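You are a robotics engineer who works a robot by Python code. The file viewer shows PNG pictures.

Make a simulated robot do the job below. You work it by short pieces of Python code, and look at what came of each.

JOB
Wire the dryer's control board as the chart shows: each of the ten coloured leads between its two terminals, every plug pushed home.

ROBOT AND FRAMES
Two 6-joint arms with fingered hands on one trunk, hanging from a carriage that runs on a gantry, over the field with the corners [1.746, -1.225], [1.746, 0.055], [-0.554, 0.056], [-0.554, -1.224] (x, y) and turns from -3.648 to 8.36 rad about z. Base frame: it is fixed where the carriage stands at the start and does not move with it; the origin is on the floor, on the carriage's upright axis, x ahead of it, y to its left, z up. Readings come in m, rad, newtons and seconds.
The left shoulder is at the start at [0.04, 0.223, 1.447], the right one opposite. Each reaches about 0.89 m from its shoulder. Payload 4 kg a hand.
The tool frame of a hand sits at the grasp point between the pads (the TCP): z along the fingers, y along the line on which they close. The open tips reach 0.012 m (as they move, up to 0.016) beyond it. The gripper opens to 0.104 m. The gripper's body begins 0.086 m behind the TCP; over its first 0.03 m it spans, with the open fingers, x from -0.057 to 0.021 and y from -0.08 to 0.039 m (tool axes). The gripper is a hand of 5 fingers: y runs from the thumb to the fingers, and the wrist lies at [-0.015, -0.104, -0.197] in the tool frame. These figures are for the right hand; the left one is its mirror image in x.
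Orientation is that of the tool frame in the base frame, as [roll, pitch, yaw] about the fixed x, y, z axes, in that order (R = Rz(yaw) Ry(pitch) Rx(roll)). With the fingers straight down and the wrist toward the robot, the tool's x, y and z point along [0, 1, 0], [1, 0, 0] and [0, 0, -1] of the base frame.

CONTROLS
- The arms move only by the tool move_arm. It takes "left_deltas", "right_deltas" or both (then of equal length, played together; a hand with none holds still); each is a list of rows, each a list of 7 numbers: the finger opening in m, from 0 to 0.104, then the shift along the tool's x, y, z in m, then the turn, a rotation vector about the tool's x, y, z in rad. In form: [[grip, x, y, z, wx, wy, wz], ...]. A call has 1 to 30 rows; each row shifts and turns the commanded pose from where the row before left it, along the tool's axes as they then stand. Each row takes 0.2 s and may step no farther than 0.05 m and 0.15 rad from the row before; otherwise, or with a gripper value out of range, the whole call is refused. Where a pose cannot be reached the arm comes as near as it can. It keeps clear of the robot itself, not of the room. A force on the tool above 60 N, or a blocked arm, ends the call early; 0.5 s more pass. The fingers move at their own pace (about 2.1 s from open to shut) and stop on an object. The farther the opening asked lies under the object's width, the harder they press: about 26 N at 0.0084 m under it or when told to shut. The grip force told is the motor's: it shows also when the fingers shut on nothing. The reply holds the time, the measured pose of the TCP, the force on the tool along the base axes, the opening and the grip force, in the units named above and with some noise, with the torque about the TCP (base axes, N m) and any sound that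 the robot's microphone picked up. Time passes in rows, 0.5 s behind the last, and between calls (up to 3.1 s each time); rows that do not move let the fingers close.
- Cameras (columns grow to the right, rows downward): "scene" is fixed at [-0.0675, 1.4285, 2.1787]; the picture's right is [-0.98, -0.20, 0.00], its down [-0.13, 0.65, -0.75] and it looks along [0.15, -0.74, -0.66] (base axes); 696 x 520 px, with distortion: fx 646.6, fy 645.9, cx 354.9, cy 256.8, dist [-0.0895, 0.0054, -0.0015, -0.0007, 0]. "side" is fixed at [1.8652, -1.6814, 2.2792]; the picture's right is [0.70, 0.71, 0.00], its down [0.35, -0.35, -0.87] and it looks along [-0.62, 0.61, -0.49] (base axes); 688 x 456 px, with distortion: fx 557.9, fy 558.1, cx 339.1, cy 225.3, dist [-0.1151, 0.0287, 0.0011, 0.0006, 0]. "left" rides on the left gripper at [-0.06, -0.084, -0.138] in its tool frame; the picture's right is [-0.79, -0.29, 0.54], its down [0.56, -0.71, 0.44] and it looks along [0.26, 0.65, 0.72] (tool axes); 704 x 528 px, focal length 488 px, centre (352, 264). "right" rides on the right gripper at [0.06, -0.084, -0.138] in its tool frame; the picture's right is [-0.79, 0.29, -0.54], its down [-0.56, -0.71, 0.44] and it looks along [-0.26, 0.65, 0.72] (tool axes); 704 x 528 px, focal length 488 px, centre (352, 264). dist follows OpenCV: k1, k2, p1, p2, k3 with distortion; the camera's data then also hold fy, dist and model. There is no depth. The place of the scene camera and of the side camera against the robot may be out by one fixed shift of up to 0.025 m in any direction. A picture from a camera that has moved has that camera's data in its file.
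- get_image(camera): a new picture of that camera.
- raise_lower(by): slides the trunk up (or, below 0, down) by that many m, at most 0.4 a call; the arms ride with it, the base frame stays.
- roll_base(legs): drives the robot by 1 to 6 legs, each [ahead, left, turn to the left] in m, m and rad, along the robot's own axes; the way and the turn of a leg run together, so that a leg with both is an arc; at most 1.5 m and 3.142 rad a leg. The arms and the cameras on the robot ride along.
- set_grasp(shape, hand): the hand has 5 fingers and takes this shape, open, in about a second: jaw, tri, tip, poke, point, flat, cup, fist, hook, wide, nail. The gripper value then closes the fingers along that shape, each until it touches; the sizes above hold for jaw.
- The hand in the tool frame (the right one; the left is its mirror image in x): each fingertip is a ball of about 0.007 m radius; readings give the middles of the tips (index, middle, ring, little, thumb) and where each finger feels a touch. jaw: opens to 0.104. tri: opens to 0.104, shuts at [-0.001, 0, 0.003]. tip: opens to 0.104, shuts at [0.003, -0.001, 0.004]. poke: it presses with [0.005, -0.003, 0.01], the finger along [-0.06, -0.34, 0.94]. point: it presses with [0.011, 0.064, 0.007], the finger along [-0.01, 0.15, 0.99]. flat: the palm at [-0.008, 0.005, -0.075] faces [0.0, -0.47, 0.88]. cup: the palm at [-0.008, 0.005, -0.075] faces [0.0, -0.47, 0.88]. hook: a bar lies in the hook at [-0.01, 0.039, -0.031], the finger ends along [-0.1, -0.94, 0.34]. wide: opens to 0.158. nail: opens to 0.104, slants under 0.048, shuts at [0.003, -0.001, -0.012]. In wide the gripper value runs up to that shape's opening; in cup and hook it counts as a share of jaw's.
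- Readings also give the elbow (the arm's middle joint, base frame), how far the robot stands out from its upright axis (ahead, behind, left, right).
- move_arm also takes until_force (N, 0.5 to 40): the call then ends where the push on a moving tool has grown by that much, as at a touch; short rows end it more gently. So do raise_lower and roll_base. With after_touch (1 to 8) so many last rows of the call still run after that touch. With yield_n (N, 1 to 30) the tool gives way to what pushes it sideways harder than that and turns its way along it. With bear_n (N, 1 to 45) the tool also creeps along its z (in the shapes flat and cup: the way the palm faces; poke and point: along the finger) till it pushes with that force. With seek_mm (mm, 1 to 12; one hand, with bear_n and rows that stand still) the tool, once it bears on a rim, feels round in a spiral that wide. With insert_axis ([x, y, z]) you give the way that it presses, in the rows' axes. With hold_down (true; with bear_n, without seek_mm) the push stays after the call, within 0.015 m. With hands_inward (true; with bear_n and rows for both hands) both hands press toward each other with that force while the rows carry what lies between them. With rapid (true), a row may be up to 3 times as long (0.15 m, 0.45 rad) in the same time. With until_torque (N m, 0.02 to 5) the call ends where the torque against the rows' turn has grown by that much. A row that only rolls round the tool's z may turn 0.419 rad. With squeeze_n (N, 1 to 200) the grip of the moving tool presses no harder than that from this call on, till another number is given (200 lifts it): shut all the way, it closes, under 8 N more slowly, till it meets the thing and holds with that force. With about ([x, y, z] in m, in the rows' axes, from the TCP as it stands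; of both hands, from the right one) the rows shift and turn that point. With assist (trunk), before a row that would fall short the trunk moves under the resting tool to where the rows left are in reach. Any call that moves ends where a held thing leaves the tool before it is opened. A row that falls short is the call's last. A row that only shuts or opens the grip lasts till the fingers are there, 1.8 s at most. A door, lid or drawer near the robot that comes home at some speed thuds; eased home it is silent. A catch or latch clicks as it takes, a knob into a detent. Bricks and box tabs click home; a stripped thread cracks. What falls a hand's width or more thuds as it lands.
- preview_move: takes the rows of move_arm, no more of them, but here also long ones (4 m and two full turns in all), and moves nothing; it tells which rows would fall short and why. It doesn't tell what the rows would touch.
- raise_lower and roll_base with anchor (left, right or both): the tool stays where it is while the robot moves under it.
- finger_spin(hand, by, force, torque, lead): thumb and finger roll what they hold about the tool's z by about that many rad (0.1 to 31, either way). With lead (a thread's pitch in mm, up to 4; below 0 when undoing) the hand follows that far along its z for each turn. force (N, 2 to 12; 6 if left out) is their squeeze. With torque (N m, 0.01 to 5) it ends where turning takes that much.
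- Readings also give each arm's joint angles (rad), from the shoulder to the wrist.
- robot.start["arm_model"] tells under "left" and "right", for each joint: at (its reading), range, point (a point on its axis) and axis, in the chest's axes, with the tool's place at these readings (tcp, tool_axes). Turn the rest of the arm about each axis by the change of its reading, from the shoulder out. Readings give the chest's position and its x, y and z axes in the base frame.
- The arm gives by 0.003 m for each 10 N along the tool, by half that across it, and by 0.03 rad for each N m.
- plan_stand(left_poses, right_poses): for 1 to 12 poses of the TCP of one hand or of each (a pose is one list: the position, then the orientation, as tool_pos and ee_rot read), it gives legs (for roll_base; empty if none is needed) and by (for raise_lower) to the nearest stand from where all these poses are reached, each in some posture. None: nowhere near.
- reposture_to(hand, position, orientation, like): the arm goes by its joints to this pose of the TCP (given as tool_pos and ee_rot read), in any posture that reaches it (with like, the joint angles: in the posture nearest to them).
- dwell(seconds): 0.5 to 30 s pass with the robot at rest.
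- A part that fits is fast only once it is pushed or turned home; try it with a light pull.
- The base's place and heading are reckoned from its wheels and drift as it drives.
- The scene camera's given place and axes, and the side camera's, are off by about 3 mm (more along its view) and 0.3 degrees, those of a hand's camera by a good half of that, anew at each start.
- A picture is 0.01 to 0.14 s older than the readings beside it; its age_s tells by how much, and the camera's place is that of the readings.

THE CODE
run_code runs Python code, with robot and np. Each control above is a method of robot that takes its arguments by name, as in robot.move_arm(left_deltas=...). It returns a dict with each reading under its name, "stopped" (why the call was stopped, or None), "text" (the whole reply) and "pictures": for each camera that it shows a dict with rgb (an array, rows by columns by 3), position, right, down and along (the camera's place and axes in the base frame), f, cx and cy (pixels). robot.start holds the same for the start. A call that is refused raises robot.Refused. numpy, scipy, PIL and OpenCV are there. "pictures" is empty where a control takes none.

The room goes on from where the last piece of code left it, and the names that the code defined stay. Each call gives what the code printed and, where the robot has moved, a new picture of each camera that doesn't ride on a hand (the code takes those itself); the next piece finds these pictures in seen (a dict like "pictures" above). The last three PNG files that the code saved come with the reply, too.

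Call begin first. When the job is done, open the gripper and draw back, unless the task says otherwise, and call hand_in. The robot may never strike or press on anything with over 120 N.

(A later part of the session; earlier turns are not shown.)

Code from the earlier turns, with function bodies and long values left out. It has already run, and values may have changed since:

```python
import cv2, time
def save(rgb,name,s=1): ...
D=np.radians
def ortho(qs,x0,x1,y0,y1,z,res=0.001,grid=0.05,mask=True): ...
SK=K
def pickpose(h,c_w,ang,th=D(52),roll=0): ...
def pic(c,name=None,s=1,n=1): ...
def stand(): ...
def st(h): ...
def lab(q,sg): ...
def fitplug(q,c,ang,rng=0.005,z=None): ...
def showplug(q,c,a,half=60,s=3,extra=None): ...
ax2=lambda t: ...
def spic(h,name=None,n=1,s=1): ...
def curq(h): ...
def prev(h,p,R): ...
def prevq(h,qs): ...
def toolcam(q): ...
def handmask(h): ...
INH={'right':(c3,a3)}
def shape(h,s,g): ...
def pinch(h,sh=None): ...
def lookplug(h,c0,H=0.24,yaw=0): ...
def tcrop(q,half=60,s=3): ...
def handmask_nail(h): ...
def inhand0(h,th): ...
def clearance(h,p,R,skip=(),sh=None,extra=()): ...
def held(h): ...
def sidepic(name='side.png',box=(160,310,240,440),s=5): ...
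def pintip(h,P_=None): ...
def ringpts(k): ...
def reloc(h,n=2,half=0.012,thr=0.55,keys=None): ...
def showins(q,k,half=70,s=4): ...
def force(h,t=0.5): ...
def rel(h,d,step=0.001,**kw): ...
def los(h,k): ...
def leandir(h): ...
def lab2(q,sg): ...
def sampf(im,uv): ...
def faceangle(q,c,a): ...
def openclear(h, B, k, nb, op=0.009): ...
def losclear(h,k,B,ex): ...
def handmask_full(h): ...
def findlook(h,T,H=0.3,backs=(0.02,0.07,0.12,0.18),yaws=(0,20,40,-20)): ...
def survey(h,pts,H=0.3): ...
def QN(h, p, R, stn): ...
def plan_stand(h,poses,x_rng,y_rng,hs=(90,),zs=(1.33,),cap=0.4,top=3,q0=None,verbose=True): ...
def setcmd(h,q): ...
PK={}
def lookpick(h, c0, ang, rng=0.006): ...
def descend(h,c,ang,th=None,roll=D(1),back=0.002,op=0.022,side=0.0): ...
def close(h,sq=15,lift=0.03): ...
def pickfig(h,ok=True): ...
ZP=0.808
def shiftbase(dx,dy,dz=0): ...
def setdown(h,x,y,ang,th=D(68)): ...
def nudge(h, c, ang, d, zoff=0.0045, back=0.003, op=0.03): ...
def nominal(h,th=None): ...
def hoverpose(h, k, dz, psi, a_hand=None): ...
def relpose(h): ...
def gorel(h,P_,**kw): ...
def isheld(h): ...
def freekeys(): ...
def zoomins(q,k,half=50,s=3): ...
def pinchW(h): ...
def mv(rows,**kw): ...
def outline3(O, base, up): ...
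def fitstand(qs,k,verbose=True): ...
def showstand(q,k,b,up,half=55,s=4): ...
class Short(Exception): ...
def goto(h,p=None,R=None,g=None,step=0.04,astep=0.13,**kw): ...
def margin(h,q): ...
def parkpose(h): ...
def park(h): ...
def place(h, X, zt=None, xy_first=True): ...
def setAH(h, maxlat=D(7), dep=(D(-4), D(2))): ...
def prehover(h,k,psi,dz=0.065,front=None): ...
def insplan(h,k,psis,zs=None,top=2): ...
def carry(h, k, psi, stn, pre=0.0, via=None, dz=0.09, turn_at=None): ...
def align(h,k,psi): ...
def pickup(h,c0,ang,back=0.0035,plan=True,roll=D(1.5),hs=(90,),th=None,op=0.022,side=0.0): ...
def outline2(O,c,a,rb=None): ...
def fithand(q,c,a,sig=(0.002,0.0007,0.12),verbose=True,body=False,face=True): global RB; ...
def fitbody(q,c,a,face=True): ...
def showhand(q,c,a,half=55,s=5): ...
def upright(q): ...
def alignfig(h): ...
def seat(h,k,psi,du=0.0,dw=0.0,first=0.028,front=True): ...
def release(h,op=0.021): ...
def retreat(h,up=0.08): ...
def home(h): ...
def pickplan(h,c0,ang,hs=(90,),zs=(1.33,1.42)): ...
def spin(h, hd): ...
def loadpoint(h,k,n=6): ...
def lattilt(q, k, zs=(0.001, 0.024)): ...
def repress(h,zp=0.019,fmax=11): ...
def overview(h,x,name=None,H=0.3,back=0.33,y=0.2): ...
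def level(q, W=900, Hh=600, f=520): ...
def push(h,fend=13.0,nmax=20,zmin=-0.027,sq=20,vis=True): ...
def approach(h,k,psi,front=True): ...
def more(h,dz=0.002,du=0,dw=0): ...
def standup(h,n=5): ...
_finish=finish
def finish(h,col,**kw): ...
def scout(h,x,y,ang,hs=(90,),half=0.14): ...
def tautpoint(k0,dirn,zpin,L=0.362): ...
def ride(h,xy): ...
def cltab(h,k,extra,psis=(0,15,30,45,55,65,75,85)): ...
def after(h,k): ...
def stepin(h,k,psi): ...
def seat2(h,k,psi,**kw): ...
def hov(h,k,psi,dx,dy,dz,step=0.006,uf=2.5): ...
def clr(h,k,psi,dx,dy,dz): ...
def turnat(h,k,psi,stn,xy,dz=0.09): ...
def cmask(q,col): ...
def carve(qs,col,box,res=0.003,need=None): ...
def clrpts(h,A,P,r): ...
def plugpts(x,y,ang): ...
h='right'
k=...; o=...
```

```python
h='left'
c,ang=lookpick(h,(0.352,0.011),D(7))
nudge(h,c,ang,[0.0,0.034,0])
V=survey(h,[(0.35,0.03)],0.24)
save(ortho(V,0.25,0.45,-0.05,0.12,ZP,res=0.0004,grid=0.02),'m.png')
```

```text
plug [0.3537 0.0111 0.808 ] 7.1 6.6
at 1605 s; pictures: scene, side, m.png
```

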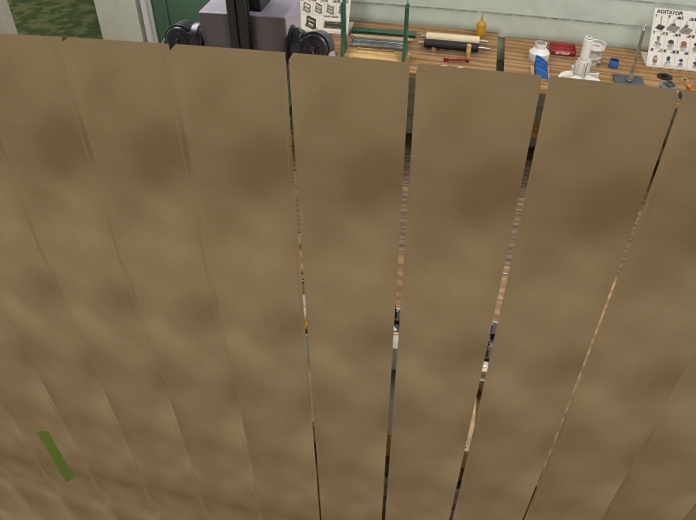

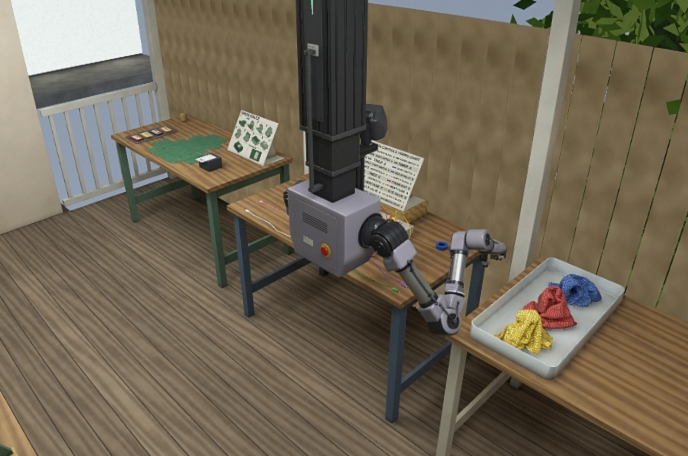

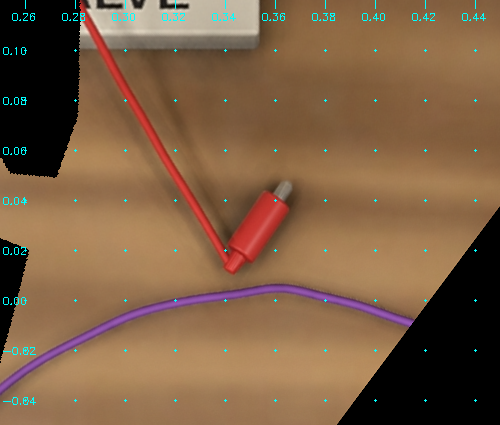

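```python
park(h)
oo=pickplan(h,np.array([0.354,0.030,ZP]),D(55),hs=(90,105,120,135),zs=(1.33,))
oo=pickplan(h,np.array([0.354,0.030,ZP]),D(55),hs=(90,),zs=(1.33,))
print(parkpose('right')[0]-np.append(stand()[:2],0))
```

```text
stand [ 0.8  -0.57  1.57  1.33] margin 0.41 q [ 0.33  0.24  0.    1.07 -0.19 -0.81  1.47]
  stand [ 0.8  -0.5   1.57  1.33] margin 0.46 q [ 0.09  0.29  0.    1.38 -0.15 -0.89  1.51]
  stand [ 0.8  -0.57  1.57  1.33] margin 0.41 q [ 0.33  0.24  0.    1.07 -0.19 -0.81  1.47]
  stand [ 0.8  -0.5   1.57  1.33] margin 0.46 q [ 0.09  0.29  0.    1.38 -0.15 -0.89  1.51]
[0.3602 0.4999 1.0928]
at 1611 s; pictures: scene, side
```

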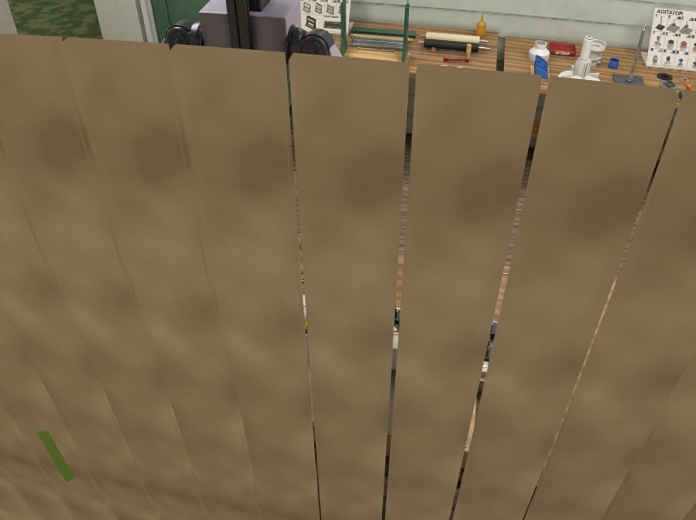

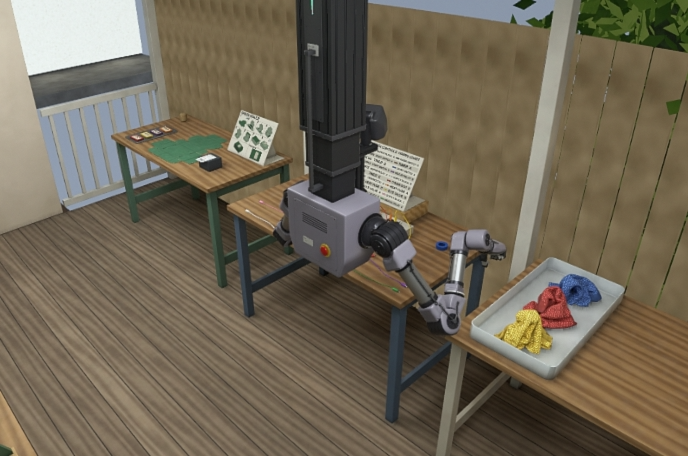

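```python
def poly(P,z,n=12):
    P=np.array(P,float);X=np.vstack([np.linspace(a,b,n) for a,b in zip(P[:-1],P[1:])]);return X if X.shape[1]==3 else np.c_[X,np.full(len(X),z)]
pur=poly([(0.21,-0.07),(0.25,-0.036),(0.30,-0.007),(0.36,0.005),(0.42,-0.01),(0.5,-0.035)],0.8032)
for th in (62,65,68):
    A=pickpose(h,np.array([0.352,0.027,ZP]),D(55),th=D(th));print(th,clrpts(h,A,pur,0.0017))
pickup(h,(0.354,0.030),D(55),th=D(66),op=0.020,back=0.003)
```

```text
62 {'tips': 5, 'index': 30, 'thumb': 4, 'curl': -3, 'palm': 41, 'cam': 141, 'wrist': 88, 'stalk': 135}
65 {'tips': 5, 'index': 30, 'thumb': 4, 'curl': -1, 'palm': 44, 'cam': 140, 'wrist': 89, 'stalk': 135}
68 {'tips': 5, 'index': 30, 'thumb': 5, 'curl': 2, 'palm': 46, 'cam': 140, 'wrist': 89, 'stalk': 135}
  stand [ 0.8  -0.57  1.57  1.33] margin 0.41 q [ 0.33  0.24  0.    1.07 -0.19 -0.81  1.47]
  stand [ 0.8  -0.5   1.57  1.33] margin 0.46 q [ 0.09  0.29  0.    1.38 -0.15 -0.89  1.51]
plug [0.353  0.0285 0.808 ] 55.5 6.4
STOPPED: stopped in row 8 (left hand): the force on the tool changed by as much as was asked; the commanded pose now lies on the row's line, as far along as the tool got
  F [1.6, -1.0, 2.4] w 0.0197 gf 0.1 tips [-0.0068, 0.0167, -0.0118] [-0.0017, -0.018, -0.0124] []
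  tips z 0.8095 0.8097
  F [0.7, -2.5, 3.5] w 0.0085 gf 15.3 tips [-0.0073, 0.0095, -0.0127] [0.0016, -0.0124, -0.0134] [('left_touch', [[-0.0065, 0.0045, -0.0097], None, None, None, [-0.0012, -0.0076, -0.0112]])]
  F [-0.6, 0.4, 0.9] w 0.0073 gf 15.4 tips [-0.0073, 0.0084, -0.0123] [0.0016, -0.0124, -0.0134] [('left_touch', [[-0.0048, 0.0043, -0.0103], None, None, None, [-0.0003, -0.0071, -0.0117]])]
  inhand ang [-1.8 -2.7] score 2.91 face 4.4 rb 6.12 c [-5.  -3.4 -9.7] a [-0.881 -0.29   0.375]
at 1631 s; pictures: scene, side, m.png
```

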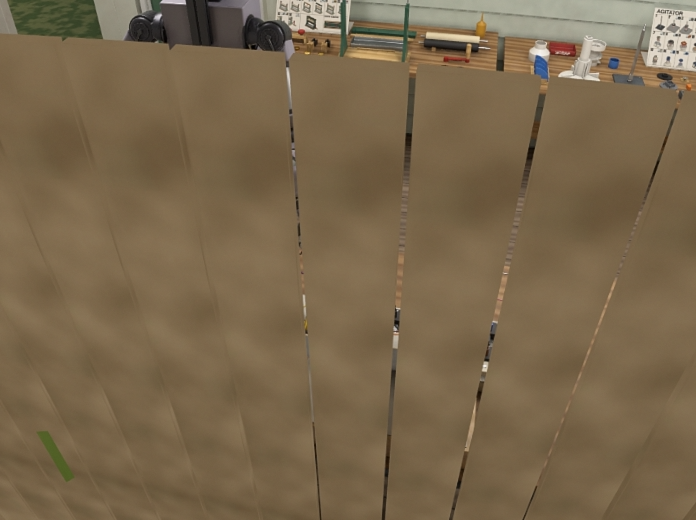

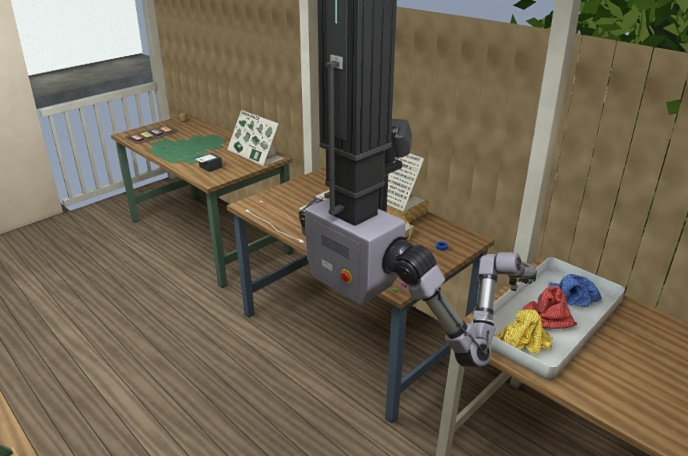

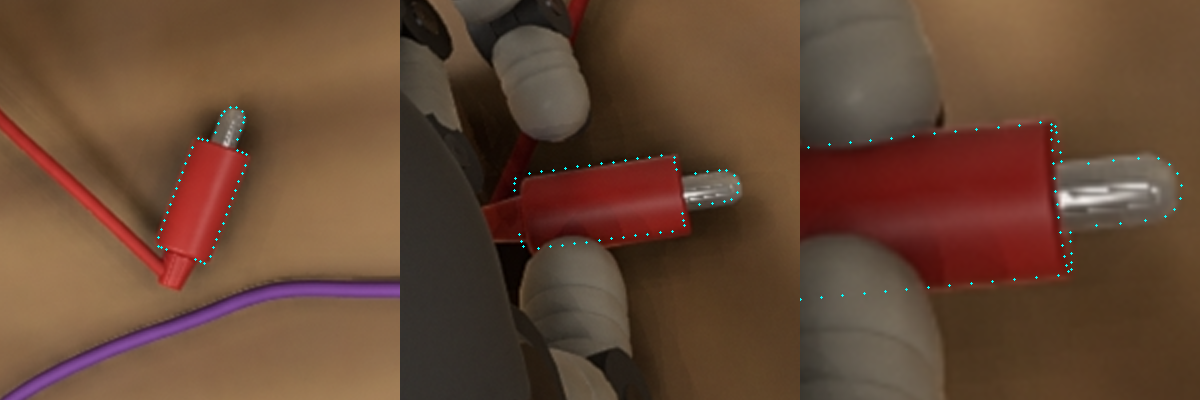

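```python
k='timerC'
ride(h,(0.22,0.05));print(force(h))
o=insplan(h,k,[65,70,55])
Hr,mid=turnat(h,k,o[2],o[3],(0.2,0.08),0.10)
```

```text
[ 0.34 -0.06 -0.25]
  psi -65 stand [ 0.39 -0.35  1.57  1.33] margin 0.35 q [ 0.22  0.36  0.    1.36  1.21 -0.4  -1.95]
  psi -65 stand [ 0.39 -0.41  1.57  1.33] margin 0.37 q [ 0.46  0.32  0.    1.06  1.37 -0.44 -2.2 ]
stand for turn [ 0.5926 -0.5036] hand then at [0.1356 0.093 ]
at 1633 s; pictures: scene, side
```

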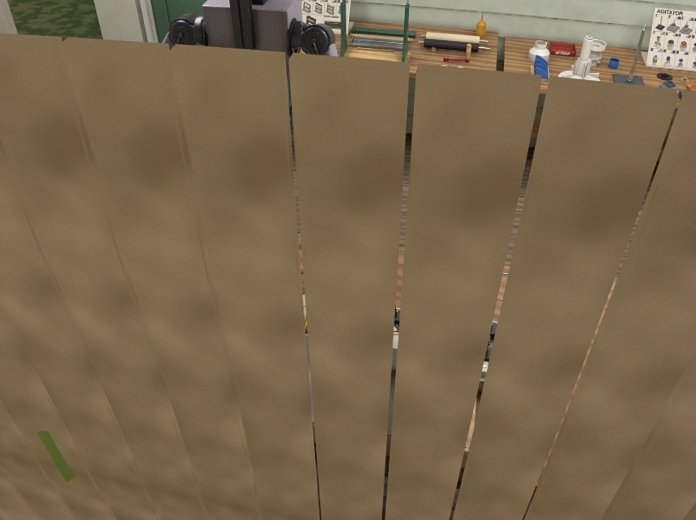

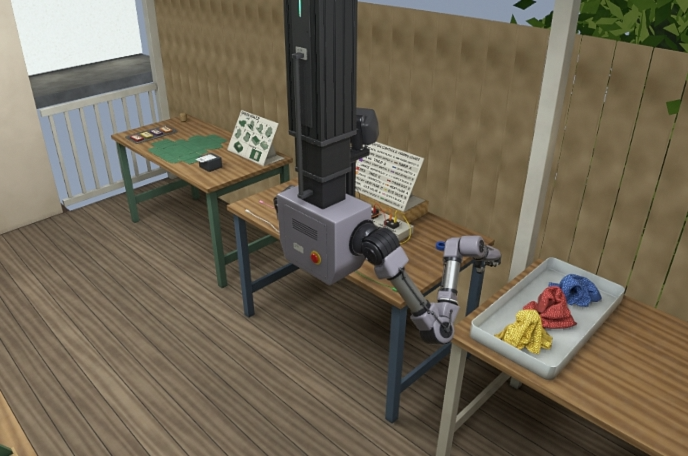

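```python
carry(h,k,o[2],o[3],turn_at=(0.23,0.04),via=[(0.1,0.0),(0.0,0.04)],dz=0.12);print(force(h))
align(h,k,o[2]);save(upright(PK['qa']),'a.png')
a=robot.get_image(camera='side')['pictures']['side']['rgb']
```

```text
turned at [0.2298 0.0401 1.0111] [-0.028  0.543  0.     1.936  0.663 -0.52  -1.159]
[-0.15  0.17 -0.33]
register ['timerC'] corr mm/mrad [ 0.3 -0.8 -0.3 -0. ] maxres 0.01
  reloc vs cmd mm [ 0.9 -2.   0.6] [-0. -0. -1.]
  inhand ang [-1.1  0.1] score 3.54 face 5.3 rb 6.18 c [-4.9 -3.5 -9.5] a [-0.888 -0.29   0.357]
  lean in hand lat,depth [0.6 7.4]
at 1650 s; pictures: scene, side, a.png
```

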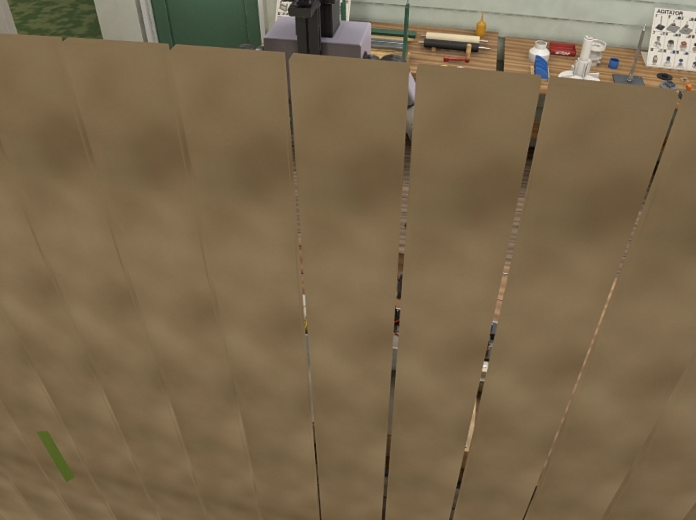

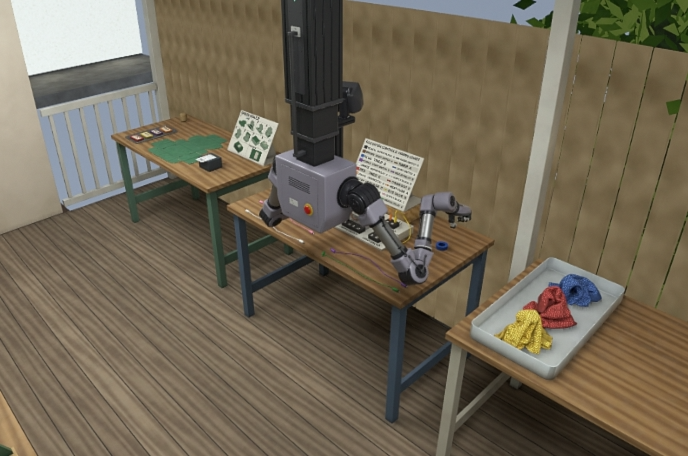

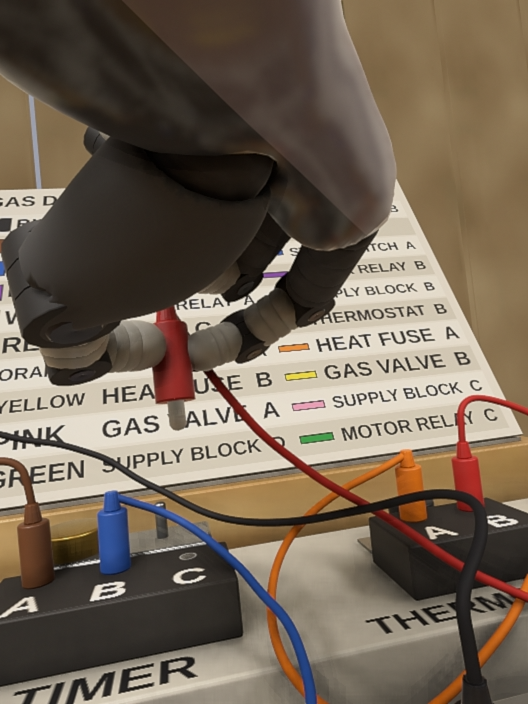

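```python
stepin(h,k,o[2])
```

```text
None [-0.02 -0.02  0.08]
register ['timerC'] corr mm/mrad [-0.9  0.2  0.1  0. ] maxres 0.0
  reloc vs cmd mm [ 1.3 -0.6 -0.9] [-2. -1.  0.]
at 1657 s; pictures: scene, side, m.png
```

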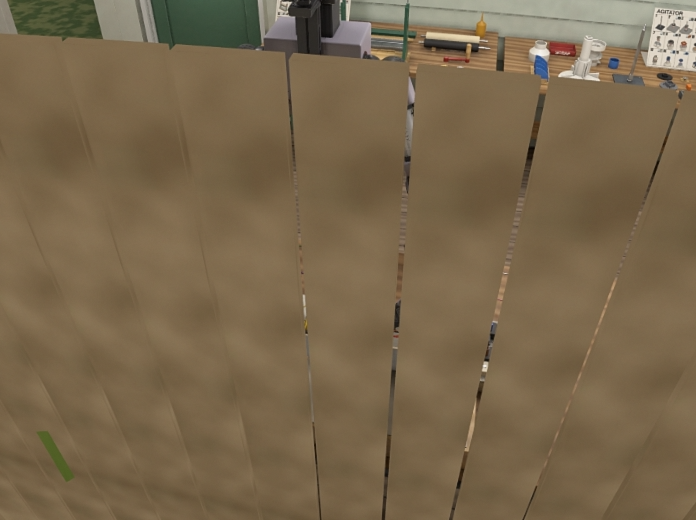

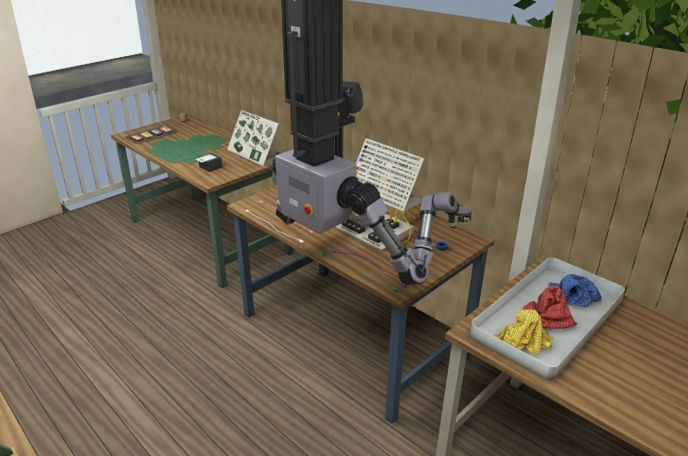

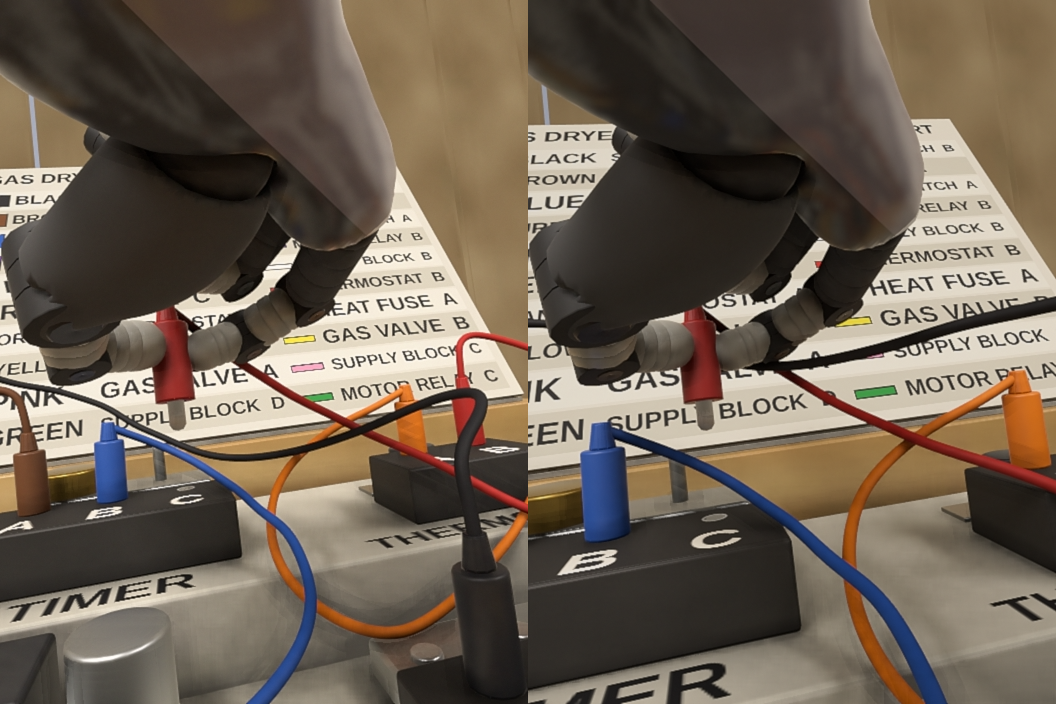

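```python
qn=spic(h,n=2)
P=carve([qn,PK['qa']],'blue',(-0.03,0.05,0.2,0.33,0.85,0.91),res=0.0015)
for x in np.arange(-0.024,0.04,0.006):
    s=P[abs(P[:,0]-x)<0.001]
    if len(s): print(round(x,3),len(s),np.median(s,0).round(3),s.std(0).round(3))
print(SK[k])
```

```text
-0.024 315 [-0.024  0.236  0.893] [0.    0.019 0.005]
-0.018 44 [-0.018  0.298  0.889] [0.    0.011 0.002]
-0.012 93 [-0.012  0.296  0.886] [0.    0.016 0.003]
-0.006 107 [-0.006  0.292  0.883] [0.    0.017 0.004]
-0.0 128 [0.    0.289 0.88 ] [0.    0.019 0.004]
0.006 156 [0.006 0.283 0.875] [0.    0.021 0.004]
0.012 165 [0.012 0.277 0.871] [0.    0.022 0.005]
0.018 174 [0.018 0.263 0.868] [0.    0.024 0.004]
0.024 196 [0.024 0.253 0.862] [0.    0.024 0.004]
0.03 215 [0.03  0.229 0.854] [0.    0.02  0.003]
[-0.0031  0.2858  0.8677]
at 1658 s; pictures: scene, side
```

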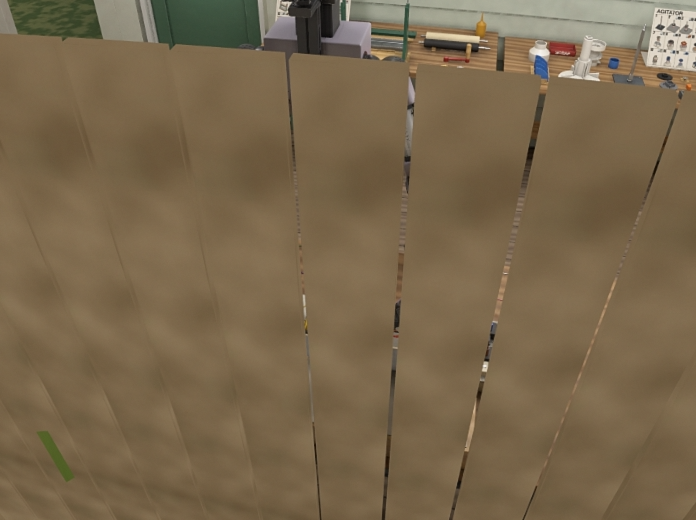

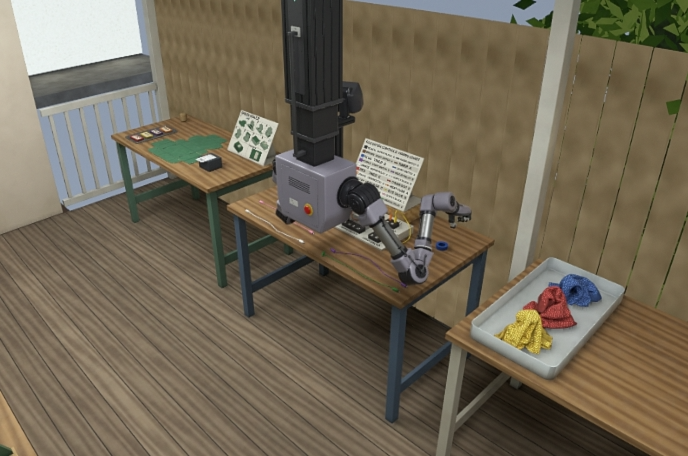

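```python
hov(h,k,o[2],0,-0.014,0.028);q1=hov(h,k,o[2],0,-0.014,0.006);q2=hov(h,k,o[2],0,0,0.006,step=0.004)
save(np.hstack([zoomins(x,k,110,2) for x in (q1,q2)]),'a.png')
seat2(h,k,o[2])
```

```text
clearance [(2, 'thumb', 'timer'), (5, 'tips', 'timer_part'), (11, 'index', 'timer_part'), (19, 'cam', 'motor')]
register ['timerC'] corr mm/mrad [ 0.2  0.1  0.1 -0. ] maxres 0.0
  reloc vs cmd mm [-0.3  0.1  1. ] [-3. -2. -0.]
  inhand ang [-0.1  0.1] score 3.37 face 5.3 rb 6.14 c [-4.8 -3.3 -9.3] a [-0.889 -0.288  0.355]
STOPPED: stopped in row 7 (left hand): the force on the tool changed by as much as was asked; the commanded pose now lies on the row's line, as far along as the tool got
  seat force u,w,z [ 0.3 -0.6  2.6] F0 [-0.1  -0.14 -0.28] tilt u,w deg [-6.6 -1.1] slip -0.5 tip [-2.3  3.3 -0.2]
at 1669 s; pictures: scene, side, a.png, m.png
```

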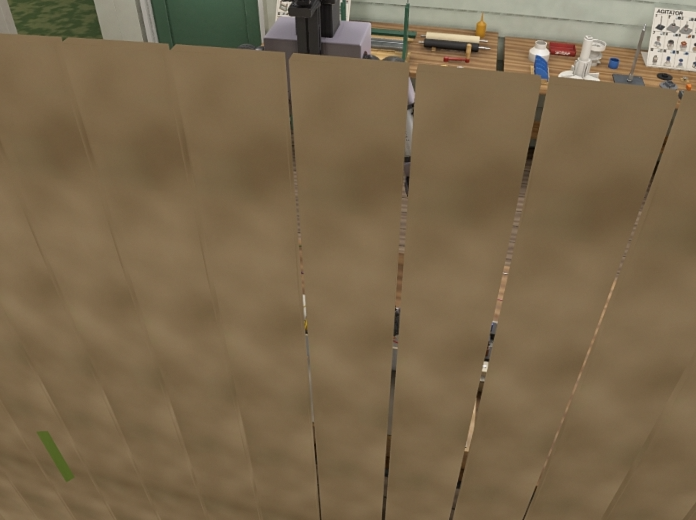

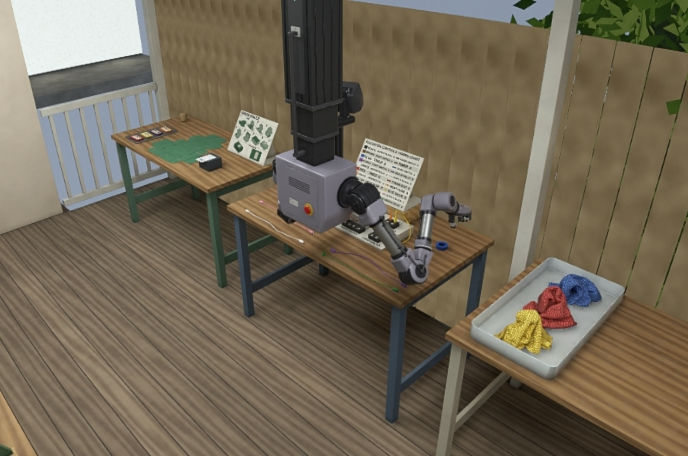

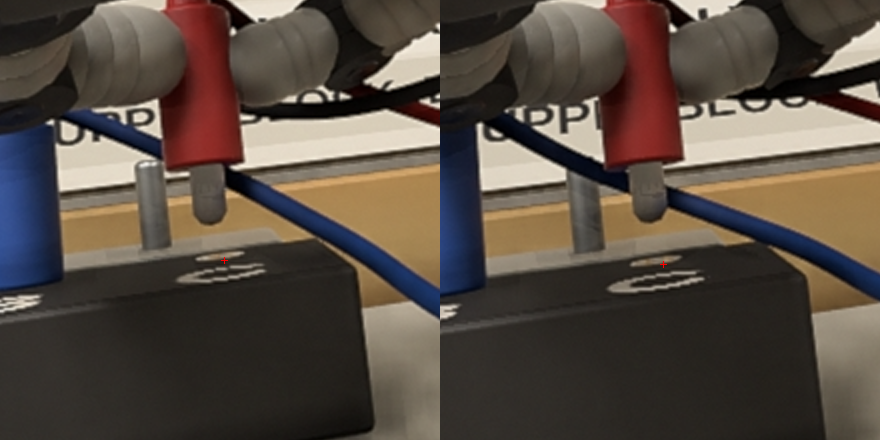

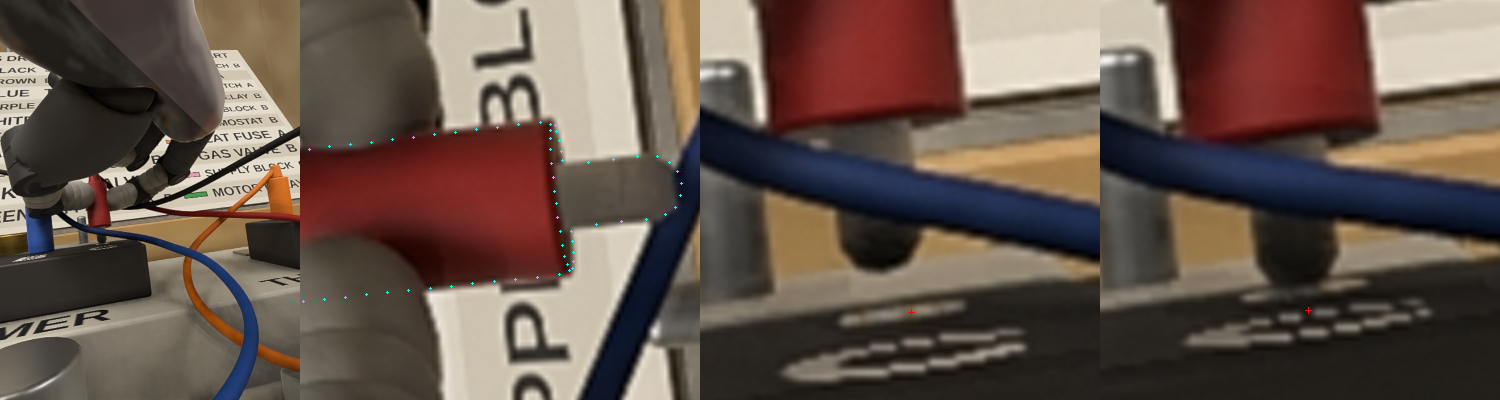

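```python
for d in [(0.0,-0.02,0.0015),(0.004,0.008,0.0015),(0.008,0.012,0.0015),(0,0,0.0015)]: print(d,clr(h,k,o[2],*d))
rel(h,[0,0,0.008],step=0.004)
hov(h,k,o[2],0,0,0.026);q0=reloc(h,keys=freekeys());INH[h]=fithand(q0,*INH[h]);setAH(h)
hov(h,k,o[2],0,-0.022,0.026);q1=hov(h,k,o[2],0,-0.022,0.004);q2=hov(h,k,o[2],0,-0.02,0.0016,step=0.001)
save(np.hstack([zoomins(x,k,110,2) for x in (q0,q1,q2)]),'m.png')
```

```text
(0.0, -0.02, 0.0015) [(16, 'thumb', 'timer'), (19, 'tips', 'timer')]
(0.004, 0.008, 0.0015) [(2, 'thumb', 'plug_timerB'), (9, 'tips', 'timer_part')]
(0.008, 0.012, 0.0015) [(3, 'thumb', 'plug_timerB'), (9, 'tips', 'timer_part')]
(0, 0, 0.0015) [(6, 'thumb', 'plug_timerB'), (9, 'tips', 'plug_timerB')]
register ['timerC'] corr mm/mrad [0.4 0.4 0.3 0. ] maxres 0.0
  reloc vs cmd mm [ 1.  -3.7 -0.9] [ 0. -1.  1.]
  inhand ang [-2.3  0.2] score 3.5 face 7.2 rb 6.22 c [-4.7 -3.6 -8.9] a [-0.904 -0.286  0.318]
  lean in hand lat,depth [1.9 9.4]
at 1678 s; pictures: scene, side, m.png
```

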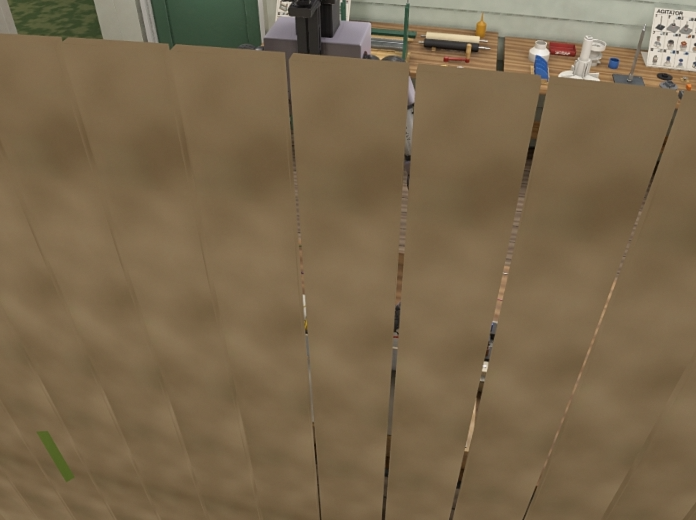

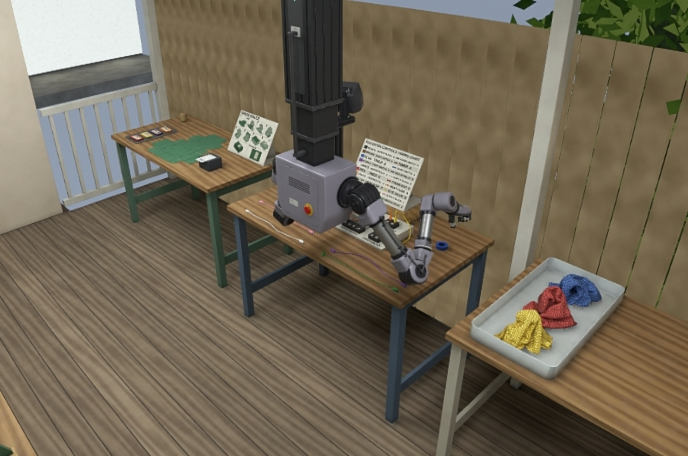

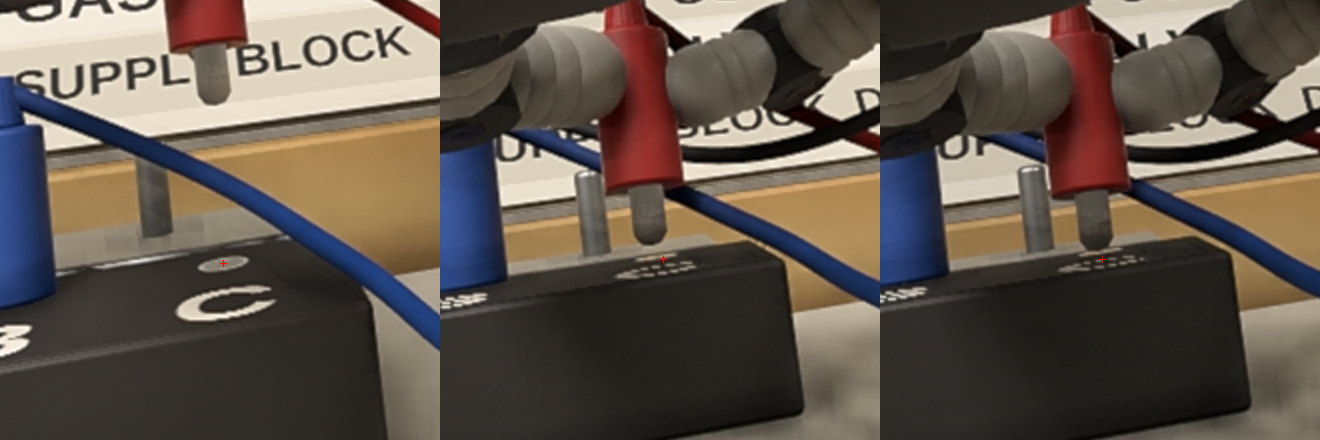

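```python
q1=hov(h,k,o[2],0.0,-0.006,0.001,step=0.002);q2=hov(h,k,o[2],0.004,0.005,0.001,step=0.002);q3=hov(h,k,o[2],0,0,0.001,step=0.002)
print(force(h),((pintip(h,q3['tool'])-SK[k])*1e3).round(1))
save(np.hstack([zoomins(x,k,70,3) for x in (q1,q2,q3)]),'m.png')
```

```text
[-0.01 -0.4   0.  ] [-0.4  0.9  1.5]
at 1685 s; pictures: scene, side, m.png
```

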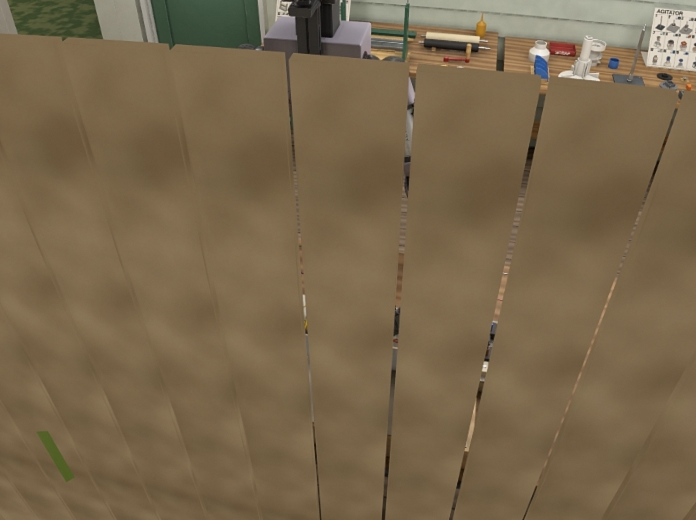

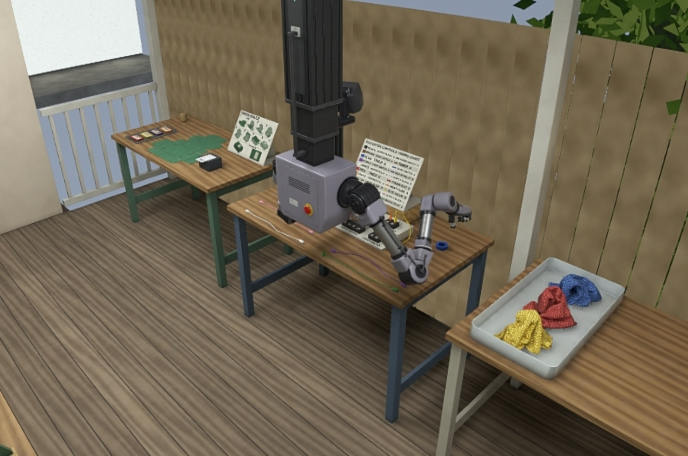

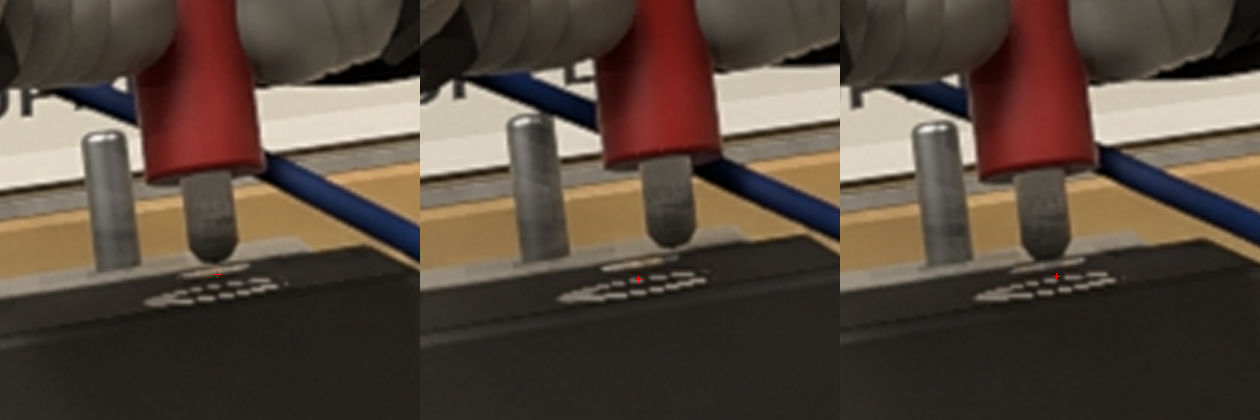

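```python
def seatlow(h,k,psi,dz=0.0038,du=0.0):
    u,w=los(h,k);q1=spic(h,n=2);INH[h]=fitbody(q1,*INH[h]);F0=force(h)
    rel(h,du*u+[0,0,-dz],step=0.001);F=force(h)-F0;q2=pic(h,n=2)
    PK.update(F0=F0,u=u,w=w,k=k,psi=psi,seat=[q1,q1,q2],zcmd=-0.003)
    c,a=fitbody(q2,*INH[h]);aw=q2['tool'][1]@a
    print('  seat force u,w,z',np.round([F@u,F@w,F[2]],1),'F0',F0,'tilt u,w deg',np.degrees([aw@u,aw@w]).round(1),'slip',round((c-INH[h][0])@a*1e3,1),'tip',((pintip(h)-SK[k])*1e3).round(1))
    save(np.hstack([cv2.resize(upright(q2),(300,400)),showhand(q2,c,a,50,4),zoomins(q1,k,40,5),zoomins(q2,k,40,5)]),'m.png')
seatlow(h,k,o[2],du=-0.0005)
```

```text
seat force u,w,z [ 0.3 -1.5  5.6] F0 [-0.22 -0.13 -0.16] tilt u,w deg [-11.4  -2.3] slip -0.7 tip [-0.3  2.7 -0.4]
at 1687 s; pictures: scene, side, m.png
```

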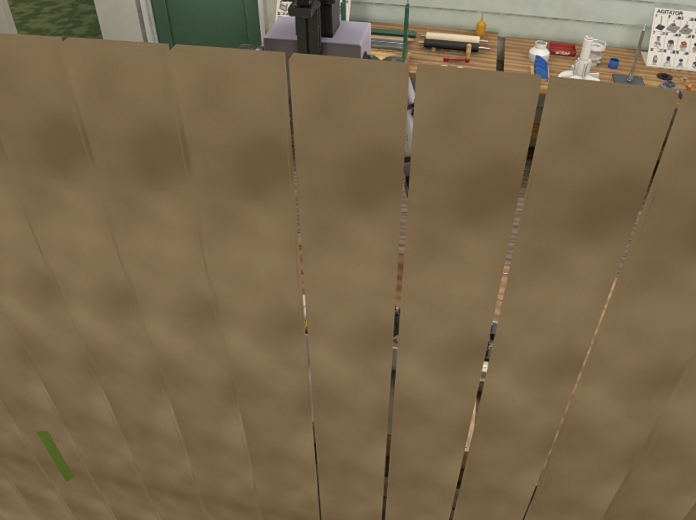

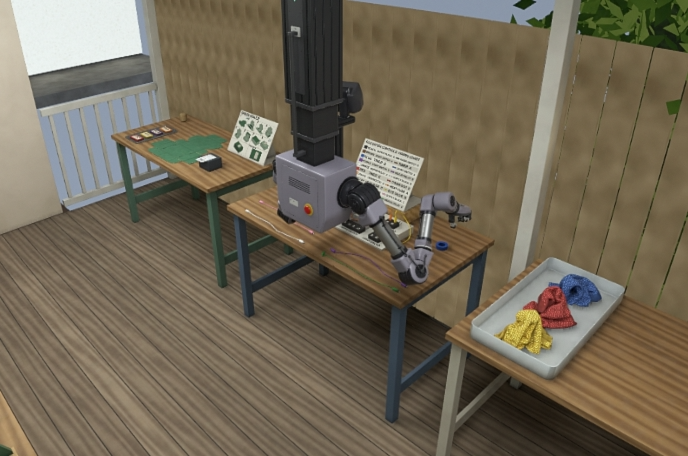

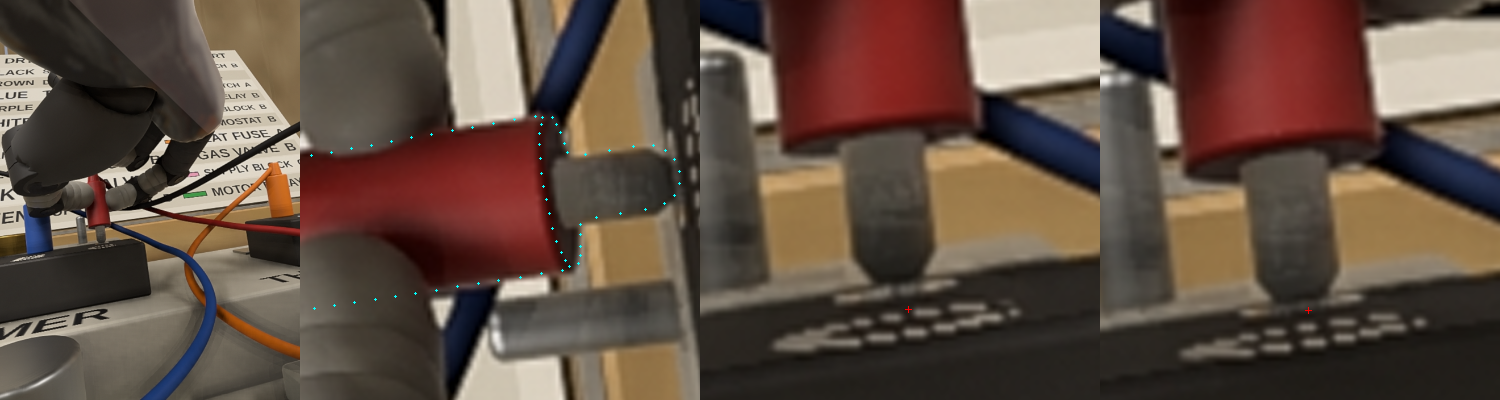

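```python
u,w=los(h,k)
rel(h,[0,0,0.0042],step=0.002);rel(h,-0.0032*u,step=0.002)
seatlow(h,k,o[2],dz=0.004)
```

```text
seat force u,w,z [ 0.3 -1.1  2.7] F0 [-0.17 -0.11 -0.12] tilt u,w deg [-9.8 -4.7] slip -0.2 tip [-1.  -0.2 -0.5]
at 1692 s; pictures: scene, side, m.png
```

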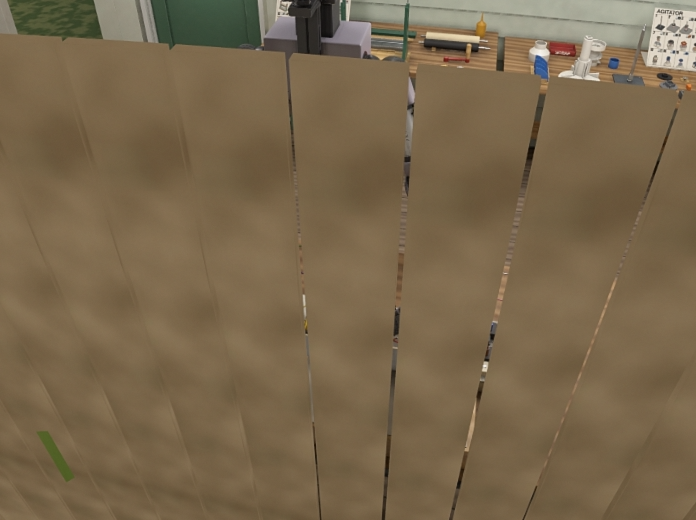

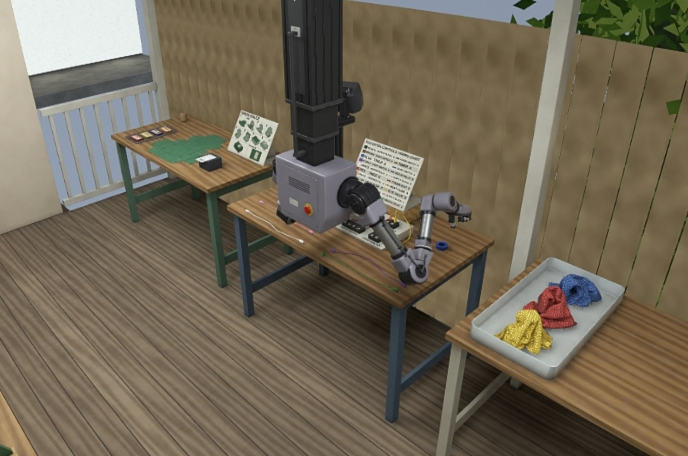

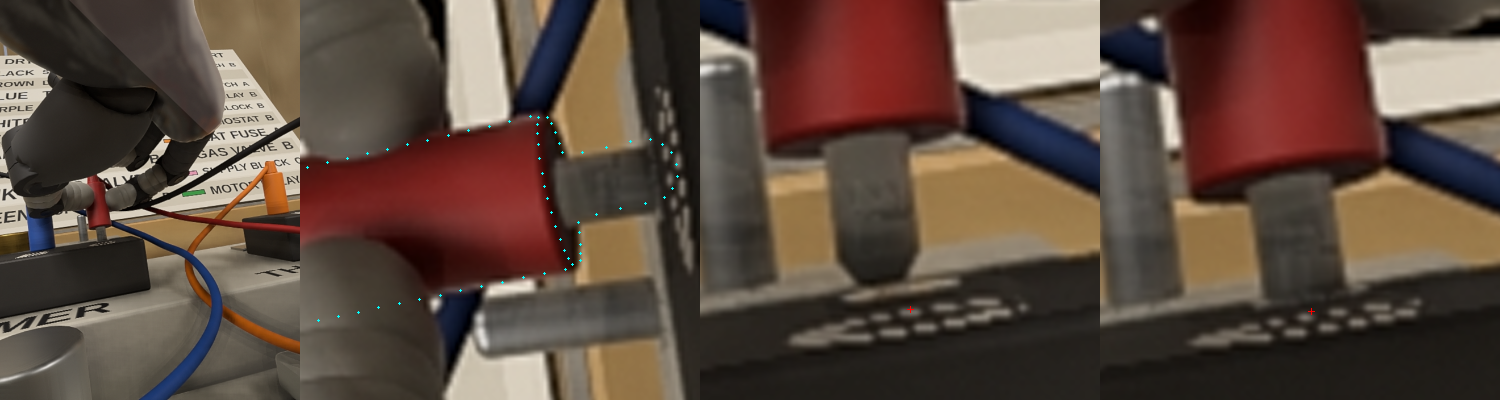

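```python
sk0=SK[k].copy();SK[k]=sk0+[0,-0.002,0.0012]
try:
    standup(h,n=6);_finish(h,'red')
finally: SK[k]=sk0
```

```text
standup t(-10,-5) F(-0.0,-0.5,2.7) | t(-8,-3) F(1.0,0.4,3.4) | t(-6,-1) F(1.2,-0.3,3.6) | t(-3,0) F(1.6,-0.3,4.2) | t(-1,1) F(2.3,-0.6,3.1)
d4.3 F(2,-2,4.4) t(-2,2) | d3.9 F(2,-2,6.7) t(-1,2) | d4.1 F(2,-2,7.8) t(-2,1) | d4.9 F(3,-2,7.8) t(-2,1) | d5.1 F(3,-2,9.6) t(-0,3) | d6.3 F(2,-2,11.2) t(-0,3) | d8.4 F(3,-3,9.2) t(-1,3) | d8.8 F(3,-3,9.2) t(0,2) | d9.8 F(0,-3,12.7) t(0,2) | d9.9 F(1,-3,14.2) t(0,1)
  side lean 2.2
at 1716 s; pictures: scene, side, m.png
```

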